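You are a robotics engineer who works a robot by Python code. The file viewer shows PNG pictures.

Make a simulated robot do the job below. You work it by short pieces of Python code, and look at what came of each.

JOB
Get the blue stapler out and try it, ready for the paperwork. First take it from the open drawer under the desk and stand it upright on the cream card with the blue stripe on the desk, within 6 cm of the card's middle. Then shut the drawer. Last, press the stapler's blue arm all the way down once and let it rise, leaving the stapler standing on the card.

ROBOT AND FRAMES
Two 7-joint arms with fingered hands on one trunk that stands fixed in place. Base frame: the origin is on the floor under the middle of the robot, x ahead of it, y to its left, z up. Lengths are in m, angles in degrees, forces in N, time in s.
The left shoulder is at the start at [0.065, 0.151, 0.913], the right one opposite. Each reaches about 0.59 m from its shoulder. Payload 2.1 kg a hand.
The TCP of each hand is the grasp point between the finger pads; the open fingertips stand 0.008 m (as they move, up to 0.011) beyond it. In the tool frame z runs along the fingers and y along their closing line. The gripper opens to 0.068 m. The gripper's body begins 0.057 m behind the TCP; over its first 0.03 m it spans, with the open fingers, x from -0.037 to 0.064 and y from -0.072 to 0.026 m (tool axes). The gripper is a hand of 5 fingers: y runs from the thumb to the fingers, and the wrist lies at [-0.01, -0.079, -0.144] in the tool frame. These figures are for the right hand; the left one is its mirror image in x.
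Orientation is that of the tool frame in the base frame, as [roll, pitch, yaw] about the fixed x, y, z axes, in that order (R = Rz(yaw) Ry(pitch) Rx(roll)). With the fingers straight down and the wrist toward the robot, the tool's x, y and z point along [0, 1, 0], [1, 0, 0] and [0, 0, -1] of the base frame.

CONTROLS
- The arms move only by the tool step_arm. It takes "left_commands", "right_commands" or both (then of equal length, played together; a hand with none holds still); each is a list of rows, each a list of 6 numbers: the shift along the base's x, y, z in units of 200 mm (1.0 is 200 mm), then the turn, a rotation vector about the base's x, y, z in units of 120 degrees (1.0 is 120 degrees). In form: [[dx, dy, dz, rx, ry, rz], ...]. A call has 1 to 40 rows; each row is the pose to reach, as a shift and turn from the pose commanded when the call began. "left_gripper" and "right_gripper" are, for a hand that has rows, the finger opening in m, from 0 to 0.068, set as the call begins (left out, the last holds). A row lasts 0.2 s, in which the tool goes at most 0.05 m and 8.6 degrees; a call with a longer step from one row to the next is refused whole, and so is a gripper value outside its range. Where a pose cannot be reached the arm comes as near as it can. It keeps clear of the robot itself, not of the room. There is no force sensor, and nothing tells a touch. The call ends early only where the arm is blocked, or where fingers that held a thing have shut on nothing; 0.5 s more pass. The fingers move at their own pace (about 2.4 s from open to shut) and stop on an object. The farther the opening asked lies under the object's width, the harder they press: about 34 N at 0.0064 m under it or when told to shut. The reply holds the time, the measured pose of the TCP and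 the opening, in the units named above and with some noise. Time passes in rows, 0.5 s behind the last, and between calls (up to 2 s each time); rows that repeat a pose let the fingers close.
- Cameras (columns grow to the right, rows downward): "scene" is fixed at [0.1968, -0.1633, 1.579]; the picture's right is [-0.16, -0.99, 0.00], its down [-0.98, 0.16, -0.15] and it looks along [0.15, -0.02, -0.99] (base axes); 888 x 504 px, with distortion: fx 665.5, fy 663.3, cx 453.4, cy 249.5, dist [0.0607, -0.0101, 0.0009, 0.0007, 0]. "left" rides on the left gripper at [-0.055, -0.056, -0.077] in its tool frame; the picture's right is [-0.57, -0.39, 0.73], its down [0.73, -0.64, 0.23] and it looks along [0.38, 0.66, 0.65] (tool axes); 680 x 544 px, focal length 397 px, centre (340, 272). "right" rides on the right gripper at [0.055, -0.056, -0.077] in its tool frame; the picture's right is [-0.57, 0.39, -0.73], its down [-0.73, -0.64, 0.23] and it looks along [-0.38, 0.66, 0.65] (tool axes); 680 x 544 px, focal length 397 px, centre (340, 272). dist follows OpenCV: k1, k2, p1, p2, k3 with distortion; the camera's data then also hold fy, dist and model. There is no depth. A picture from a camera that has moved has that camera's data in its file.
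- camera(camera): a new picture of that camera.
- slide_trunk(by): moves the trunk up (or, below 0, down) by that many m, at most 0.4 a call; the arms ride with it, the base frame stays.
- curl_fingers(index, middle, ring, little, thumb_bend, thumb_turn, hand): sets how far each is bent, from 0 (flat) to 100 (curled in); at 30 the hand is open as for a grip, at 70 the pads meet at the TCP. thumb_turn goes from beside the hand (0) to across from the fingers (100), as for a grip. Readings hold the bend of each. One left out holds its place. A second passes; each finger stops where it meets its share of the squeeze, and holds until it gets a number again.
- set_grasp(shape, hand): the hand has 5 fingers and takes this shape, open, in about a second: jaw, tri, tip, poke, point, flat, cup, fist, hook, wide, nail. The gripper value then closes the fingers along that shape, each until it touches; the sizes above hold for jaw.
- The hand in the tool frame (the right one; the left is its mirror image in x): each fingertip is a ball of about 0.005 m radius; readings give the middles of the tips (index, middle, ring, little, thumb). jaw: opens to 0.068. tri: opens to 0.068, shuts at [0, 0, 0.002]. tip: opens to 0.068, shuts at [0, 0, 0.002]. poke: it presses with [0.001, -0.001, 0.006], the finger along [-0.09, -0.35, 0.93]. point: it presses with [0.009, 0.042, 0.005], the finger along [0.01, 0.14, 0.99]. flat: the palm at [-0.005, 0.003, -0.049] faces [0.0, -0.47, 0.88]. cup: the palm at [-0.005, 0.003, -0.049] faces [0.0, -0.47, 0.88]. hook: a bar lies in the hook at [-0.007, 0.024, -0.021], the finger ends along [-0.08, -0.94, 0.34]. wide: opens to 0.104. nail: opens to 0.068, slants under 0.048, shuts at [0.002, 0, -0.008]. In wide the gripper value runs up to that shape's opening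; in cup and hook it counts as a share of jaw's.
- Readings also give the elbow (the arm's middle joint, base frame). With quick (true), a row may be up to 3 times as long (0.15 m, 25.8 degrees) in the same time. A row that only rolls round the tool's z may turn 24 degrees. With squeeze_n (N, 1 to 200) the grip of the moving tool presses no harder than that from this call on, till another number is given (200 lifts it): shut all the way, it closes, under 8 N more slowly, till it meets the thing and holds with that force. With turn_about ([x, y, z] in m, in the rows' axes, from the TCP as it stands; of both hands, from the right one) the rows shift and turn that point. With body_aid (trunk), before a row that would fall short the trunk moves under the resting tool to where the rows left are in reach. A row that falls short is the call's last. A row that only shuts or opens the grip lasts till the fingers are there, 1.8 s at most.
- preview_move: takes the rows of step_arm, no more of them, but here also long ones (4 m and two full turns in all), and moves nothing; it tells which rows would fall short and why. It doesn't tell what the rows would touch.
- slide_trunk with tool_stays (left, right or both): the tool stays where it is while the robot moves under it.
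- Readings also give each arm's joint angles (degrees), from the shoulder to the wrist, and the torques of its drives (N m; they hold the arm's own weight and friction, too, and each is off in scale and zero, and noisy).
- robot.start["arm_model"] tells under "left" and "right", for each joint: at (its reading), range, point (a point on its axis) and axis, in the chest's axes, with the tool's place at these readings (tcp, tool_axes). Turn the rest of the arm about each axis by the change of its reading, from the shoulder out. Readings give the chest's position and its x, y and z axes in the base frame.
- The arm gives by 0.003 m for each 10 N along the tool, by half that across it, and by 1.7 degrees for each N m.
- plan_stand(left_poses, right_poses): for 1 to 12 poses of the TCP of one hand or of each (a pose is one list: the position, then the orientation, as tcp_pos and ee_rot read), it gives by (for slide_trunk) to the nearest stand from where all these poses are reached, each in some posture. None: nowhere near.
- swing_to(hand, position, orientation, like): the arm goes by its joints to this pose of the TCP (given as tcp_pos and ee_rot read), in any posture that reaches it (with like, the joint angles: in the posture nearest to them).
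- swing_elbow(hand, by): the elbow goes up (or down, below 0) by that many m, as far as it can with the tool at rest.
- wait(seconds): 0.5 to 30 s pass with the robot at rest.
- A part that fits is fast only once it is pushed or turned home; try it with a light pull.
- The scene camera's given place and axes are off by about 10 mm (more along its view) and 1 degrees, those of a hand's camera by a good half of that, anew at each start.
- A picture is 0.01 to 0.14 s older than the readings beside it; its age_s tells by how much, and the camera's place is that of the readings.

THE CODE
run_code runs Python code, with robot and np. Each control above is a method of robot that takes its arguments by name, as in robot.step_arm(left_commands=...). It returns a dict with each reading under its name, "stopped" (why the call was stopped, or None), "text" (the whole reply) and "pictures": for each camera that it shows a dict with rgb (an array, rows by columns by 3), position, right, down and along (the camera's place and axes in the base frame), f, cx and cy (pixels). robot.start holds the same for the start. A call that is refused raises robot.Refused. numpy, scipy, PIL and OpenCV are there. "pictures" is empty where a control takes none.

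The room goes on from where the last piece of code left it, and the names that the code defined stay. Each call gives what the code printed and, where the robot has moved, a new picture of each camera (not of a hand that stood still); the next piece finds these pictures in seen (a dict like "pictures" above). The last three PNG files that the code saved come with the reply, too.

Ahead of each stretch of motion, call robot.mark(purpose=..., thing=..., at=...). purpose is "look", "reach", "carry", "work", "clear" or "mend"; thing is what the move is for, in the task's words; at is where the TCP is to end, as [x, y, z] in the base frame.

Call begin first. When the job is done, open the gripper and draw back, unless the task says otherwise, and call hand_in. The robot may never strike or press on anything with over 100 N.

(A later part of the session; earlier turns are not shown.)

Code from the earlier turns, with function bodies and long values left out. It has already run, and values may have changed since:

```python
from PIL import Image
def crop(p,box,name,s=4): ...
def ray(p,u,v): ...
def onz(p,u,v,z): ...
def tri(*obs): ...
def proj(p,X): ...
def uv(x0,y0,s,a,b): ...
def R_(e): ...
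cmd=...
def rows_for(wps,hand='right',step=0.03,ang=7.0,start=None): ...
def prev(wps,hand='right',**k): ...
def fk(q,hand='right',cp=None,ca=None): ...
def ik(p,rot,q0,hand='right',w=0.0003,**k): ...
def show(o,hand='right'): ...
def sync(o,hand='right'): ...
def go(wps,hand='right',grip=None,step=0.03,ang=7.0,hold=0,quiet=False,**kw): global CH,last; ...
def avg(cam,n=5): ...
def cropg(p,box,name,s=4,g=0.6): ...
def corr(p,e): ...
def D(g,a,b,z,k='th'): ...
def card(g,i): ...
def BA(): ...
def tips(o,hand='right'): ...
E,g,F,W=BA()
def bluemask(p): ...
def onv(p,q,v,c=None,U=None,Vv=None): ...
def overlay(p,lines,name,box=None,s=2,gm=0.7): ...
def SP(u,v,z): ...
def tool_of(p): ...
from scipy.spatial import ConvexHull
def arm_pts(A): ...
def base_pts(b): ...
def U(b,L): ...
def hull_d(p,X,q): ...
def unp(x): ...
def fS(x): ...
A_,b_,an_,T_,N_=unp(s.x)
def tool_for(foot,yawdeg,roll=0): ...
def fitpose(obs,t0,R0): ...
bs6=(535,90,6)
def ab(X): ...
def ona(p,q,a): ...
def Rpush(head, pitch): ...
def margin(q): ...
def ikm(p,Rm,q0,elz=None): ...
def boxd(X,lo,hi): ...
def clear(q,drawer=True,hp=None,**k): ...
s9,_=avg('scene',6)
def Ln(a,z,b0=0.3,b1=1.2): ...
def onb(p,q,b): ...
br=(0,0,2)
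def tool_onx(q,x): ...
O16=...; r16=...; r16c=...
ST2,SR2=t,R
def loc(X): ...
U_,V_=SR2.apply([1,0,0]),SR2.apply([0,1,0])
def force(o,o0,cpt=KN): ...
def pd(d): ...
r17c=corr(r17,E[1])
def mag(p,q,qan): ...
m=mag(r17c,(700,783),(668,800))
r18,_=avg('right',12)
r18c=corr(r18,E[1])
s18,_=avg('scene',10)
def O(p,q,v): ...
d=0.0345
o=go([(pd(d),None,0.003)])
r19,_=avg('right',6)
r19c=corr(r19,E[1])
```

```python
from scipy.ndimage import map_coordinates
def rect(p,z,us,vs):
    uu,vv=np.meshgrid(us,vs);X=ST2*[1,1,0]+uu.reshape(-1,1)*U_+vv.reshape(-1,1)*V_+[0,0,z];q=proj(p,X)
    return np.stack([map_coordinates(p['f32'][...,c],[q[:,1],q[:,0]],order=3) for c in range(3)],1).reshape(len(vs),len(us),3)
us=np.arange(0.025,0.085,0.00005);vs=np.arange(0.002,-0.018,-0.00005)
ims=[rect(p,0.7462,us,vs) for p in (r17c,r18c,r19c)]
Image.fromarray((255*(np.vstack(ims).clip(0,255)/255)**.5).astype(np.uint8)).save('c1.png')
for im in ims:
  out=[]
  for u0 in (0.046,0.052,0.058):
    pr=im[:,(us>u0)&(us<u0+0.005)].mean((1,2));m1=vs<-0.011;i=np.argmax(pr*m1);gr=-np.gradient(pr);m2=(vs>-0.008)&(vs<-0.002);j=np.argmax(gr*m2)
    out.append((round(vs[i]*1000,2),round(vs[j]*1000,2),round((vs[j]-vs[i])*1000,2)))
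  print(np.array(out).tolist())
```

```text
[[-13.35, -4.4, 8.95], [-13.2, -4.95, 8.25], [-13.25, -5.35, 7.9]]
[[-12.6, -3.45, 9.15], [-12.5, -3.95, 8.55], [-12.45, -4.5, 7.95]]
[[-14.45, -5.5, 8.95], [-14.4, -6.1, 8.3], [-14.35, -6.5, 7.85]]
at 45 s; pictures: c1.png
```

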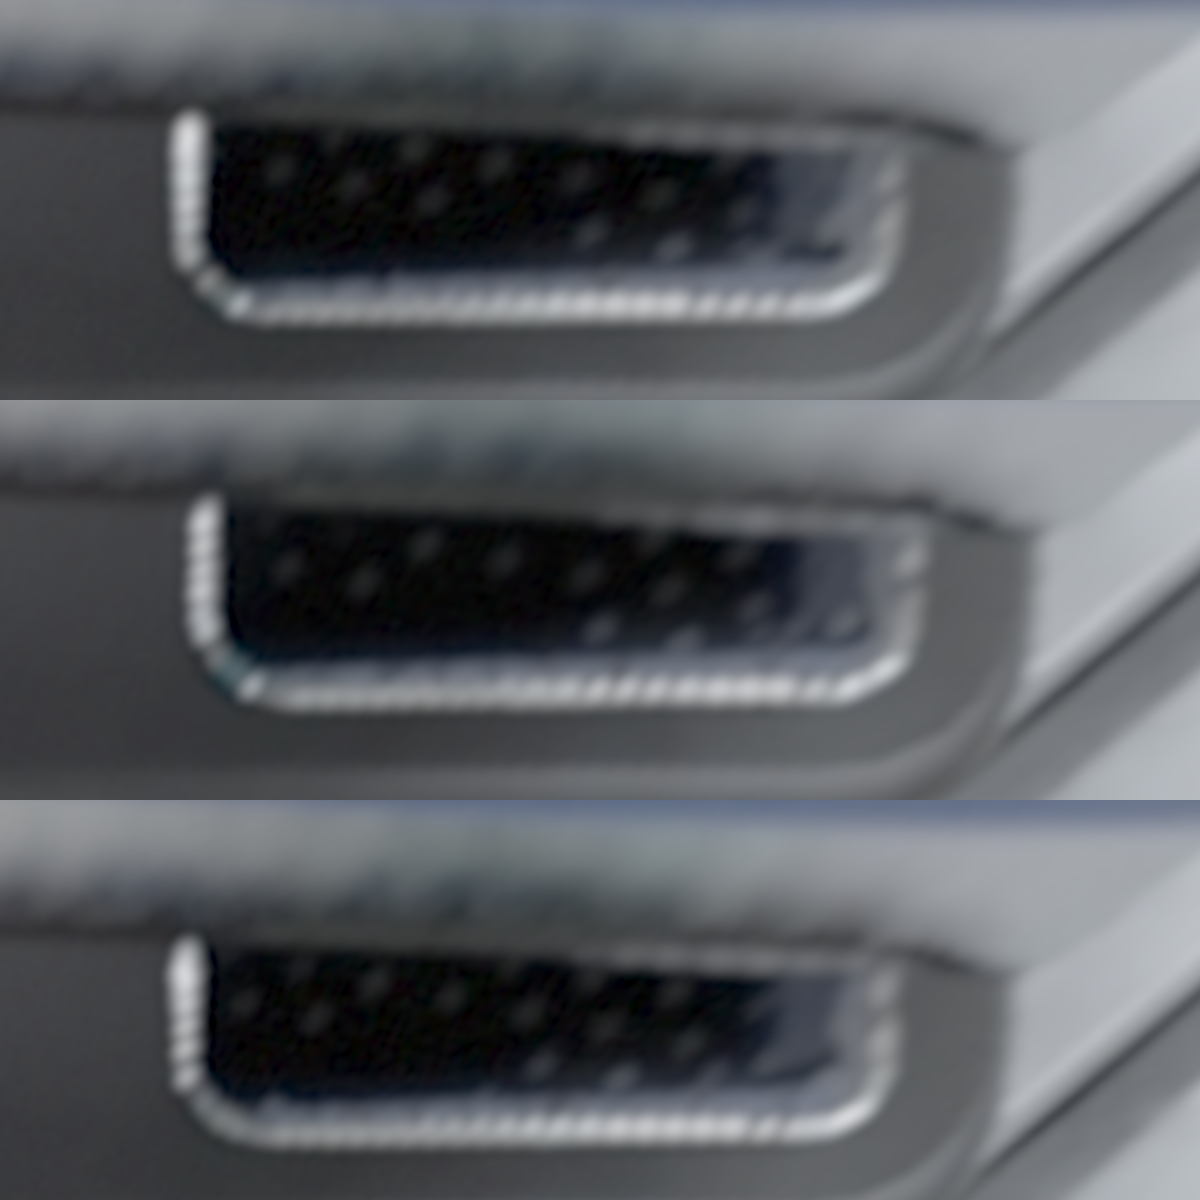

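```python
pt,Rt=tool_of(r19);cmd['right']=[pt.copy(),Rt]
END=np.array([0.29,-0.375,0.85])
wps=[(pt-0.004*U_+[0,0,0.021],None,0.0055),(pt-0.004*U_+[-0.008,0.003,0.05],None,0.016),(END,Rpush(0,5),0.028)]
pv=prev(wps)
if 'every row' in pv['text']:
    robot.mark(purpose='clear',thing="stapler's blue arm",at=END.tolist())
    o=go(wps)
    o=robot.set_grasp(shape='jaw',hand='right');print(o['right_opening'],o['right_bend'])
    s20,_=avg('scene',6);l20,_=avg('left',4);r20,_=avg('right',4)
    cropg(s20,(535,90,695,230),'c1.png',6,0.7);cropg(l20,(340,0,680,272),'c2.png',3,0.7)
    Image.fromarray((np.abs(s20['f32']-s9['f32'])*3).clip(0,255).astype(np.uint8)).crop((535,90,695,230)).resize((960,840)).save('c3.png')
```

```text
11 every row is in reach
right fingertips at the last pose, as now bent (base frame): [[0.282, -0.371, 0.886], [0.282, -0.381, 0.886], [0.28, -0.391, 0.889], [0.28, -0.4, 0.893], [0.262, -0.303, 0.903]]
rows 11 cmd [ 0.29  -0.375  0.85 ]
stopped None
  t 47.6
  right_tcp_pos [0.29, -0.3768, 0.8488]
  right_ee_rot [175.2, -0.2, 90.0]
  right_opening 0.0575
  right_bend [100.0, 100.0, 100.0, 100.0, 23.0, 3.0]
  right_fingertips [[0.0039, -0.0048, -0.0377], [-0.0066, -0.0036, -0.038], [-0.0159, -0.0066, -0.0413], [-0.0246, -0.0062, -0.0454], [0.0715, -0.0227, -0.0559]]
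  right_joint angles [150.6, 83.9, -62.3, 86.4, 88.0, -116.8, 2.2]
  right_joint torques [1.42, -4.3, 0.91, 0.05, -0.01, 0.18, 0.02]
  right_elbow [0.1207, -0.3645, 0.8015]
  chest position [0.0789, -0.0015, 0.7681]
  chest axes [[0.9417, 0.0007, -0.3364], [0.0, 1.0, 0.0021], [0.3364, -0.002, 0.9417]]
  trunk travel left (down, up) [-0.007, 0.897]
0.0604 [33.0, 37.0, 38.0, 44.0, 34.0, 92.0]
at 49 s; pictures: scene, right, c1.png, c2.png, c3.png
```

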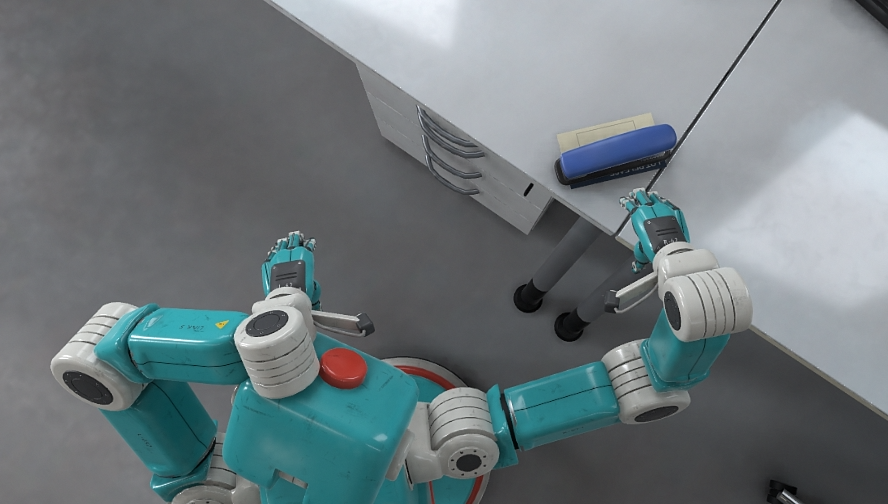

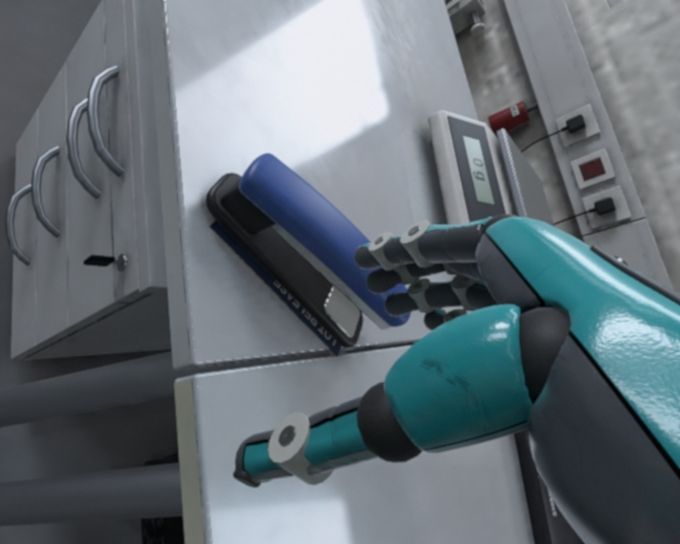

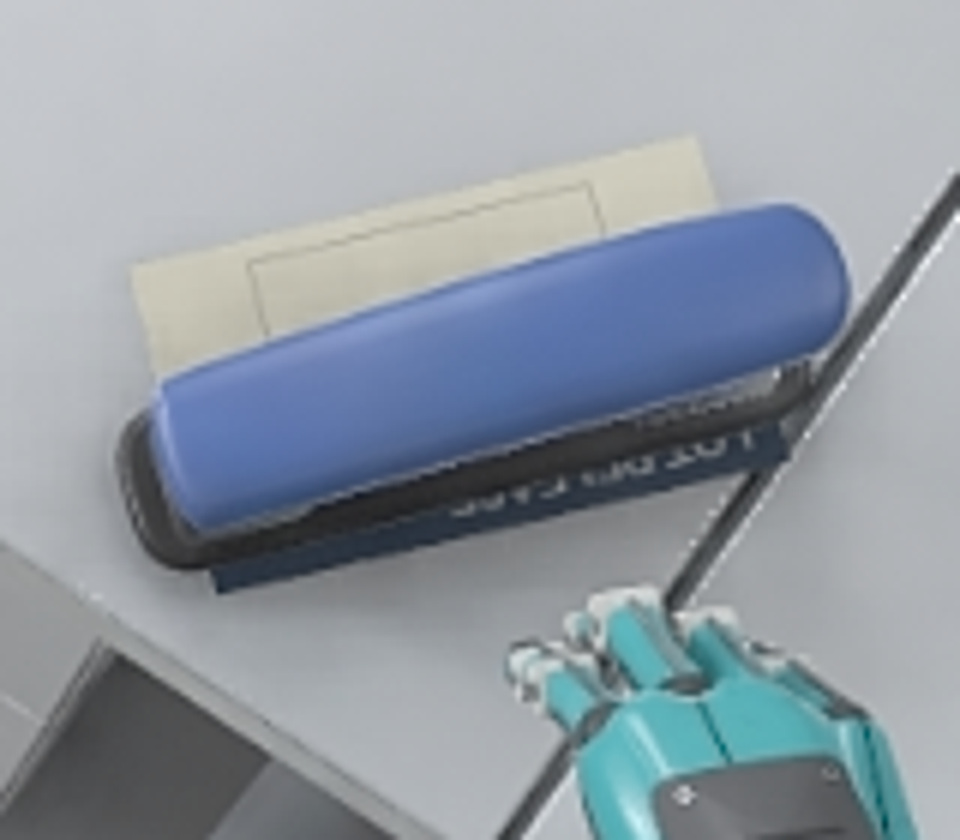

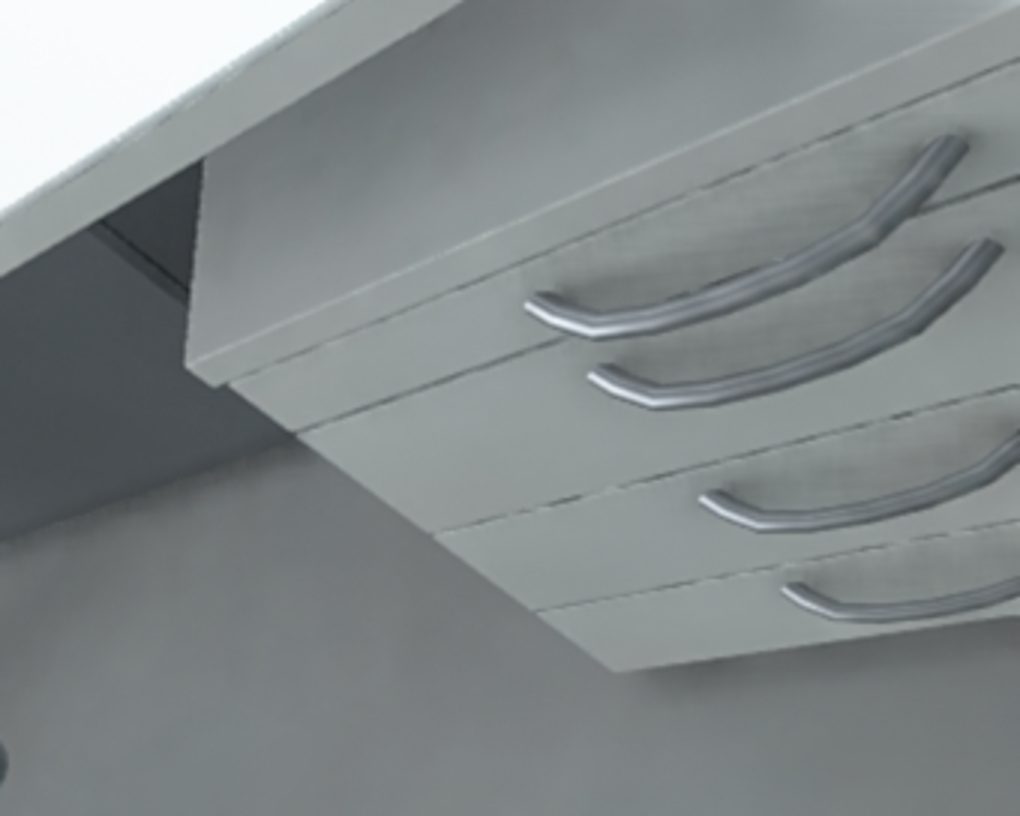

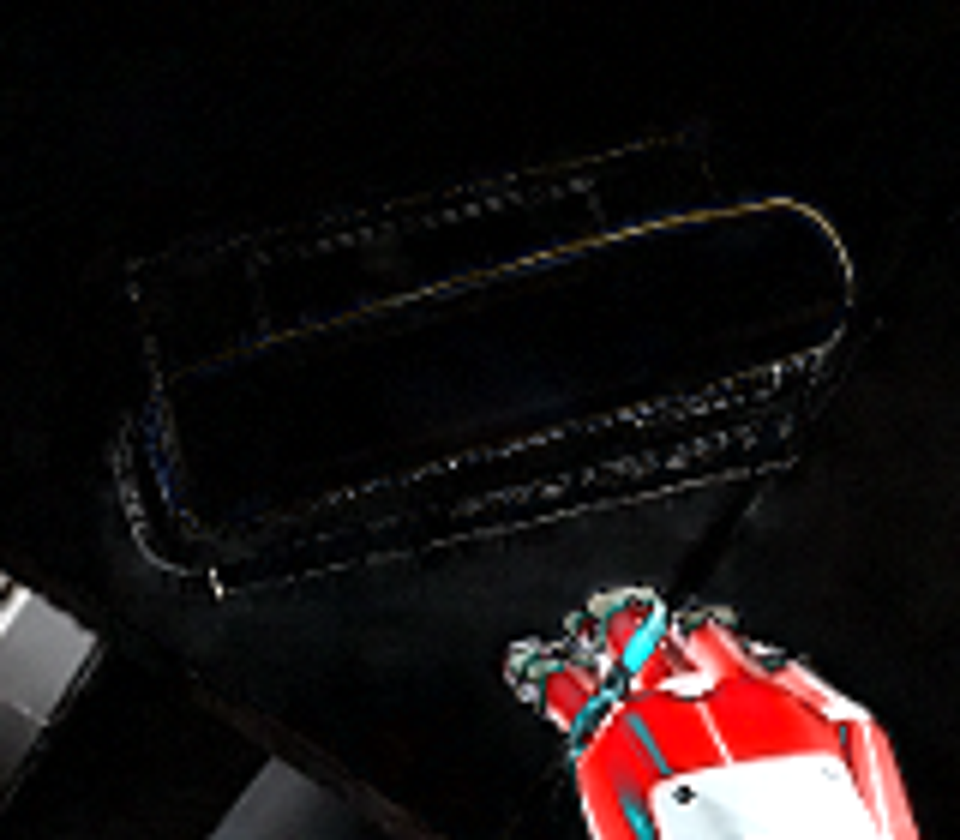

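```python
r20c=corr(r20,E[1]);s20c=corr(s20,E[0])
def hullline(p,X):
    q=proj(p,X);h=ConvexHull(q).vertices;return list(X[np.r_[h,h[:1]]])
XA=SR2.apply(arm_pts(A_))+ST2;XB=SR2.apply(base_pts(b_))+ST2
overlay(r20c,[(hullline(r20c,XA),(255,0,0)),(hullline(r20c,XB),(0,255,0))],'c1.png',box=(180,130,440,370),s=4,gm=0.6)
cm=(onz(s20c,*uv(*bs6,694,133),0.74)+onz(s20c,*uv(*bs6,218,595),0.74))/2
print('stapler to card middle',np.linalg.norm((ST2-cm)[:2]))
```

```text
stapler to card middle 0.011858438943510914
at 49 s; pictures: c1.png
```

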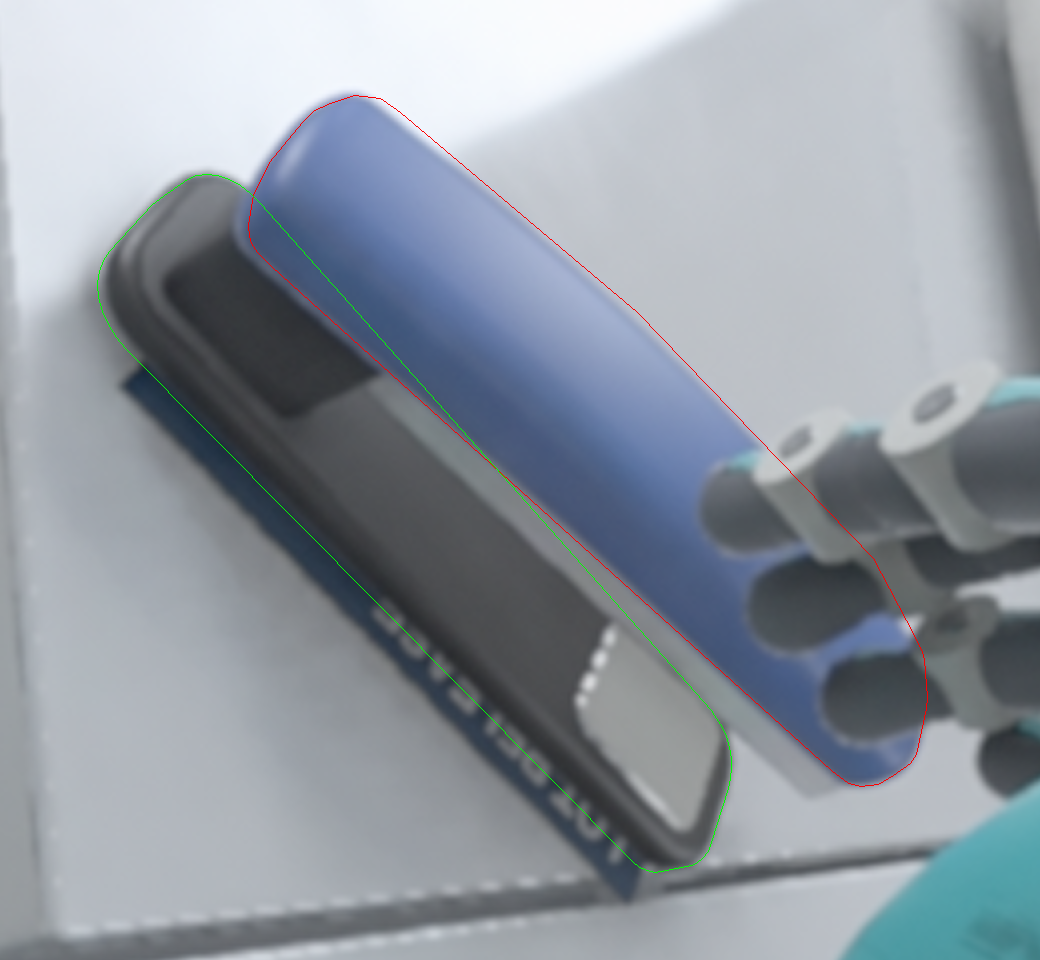

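Request:
hand_in()

```text
Handed in.
```

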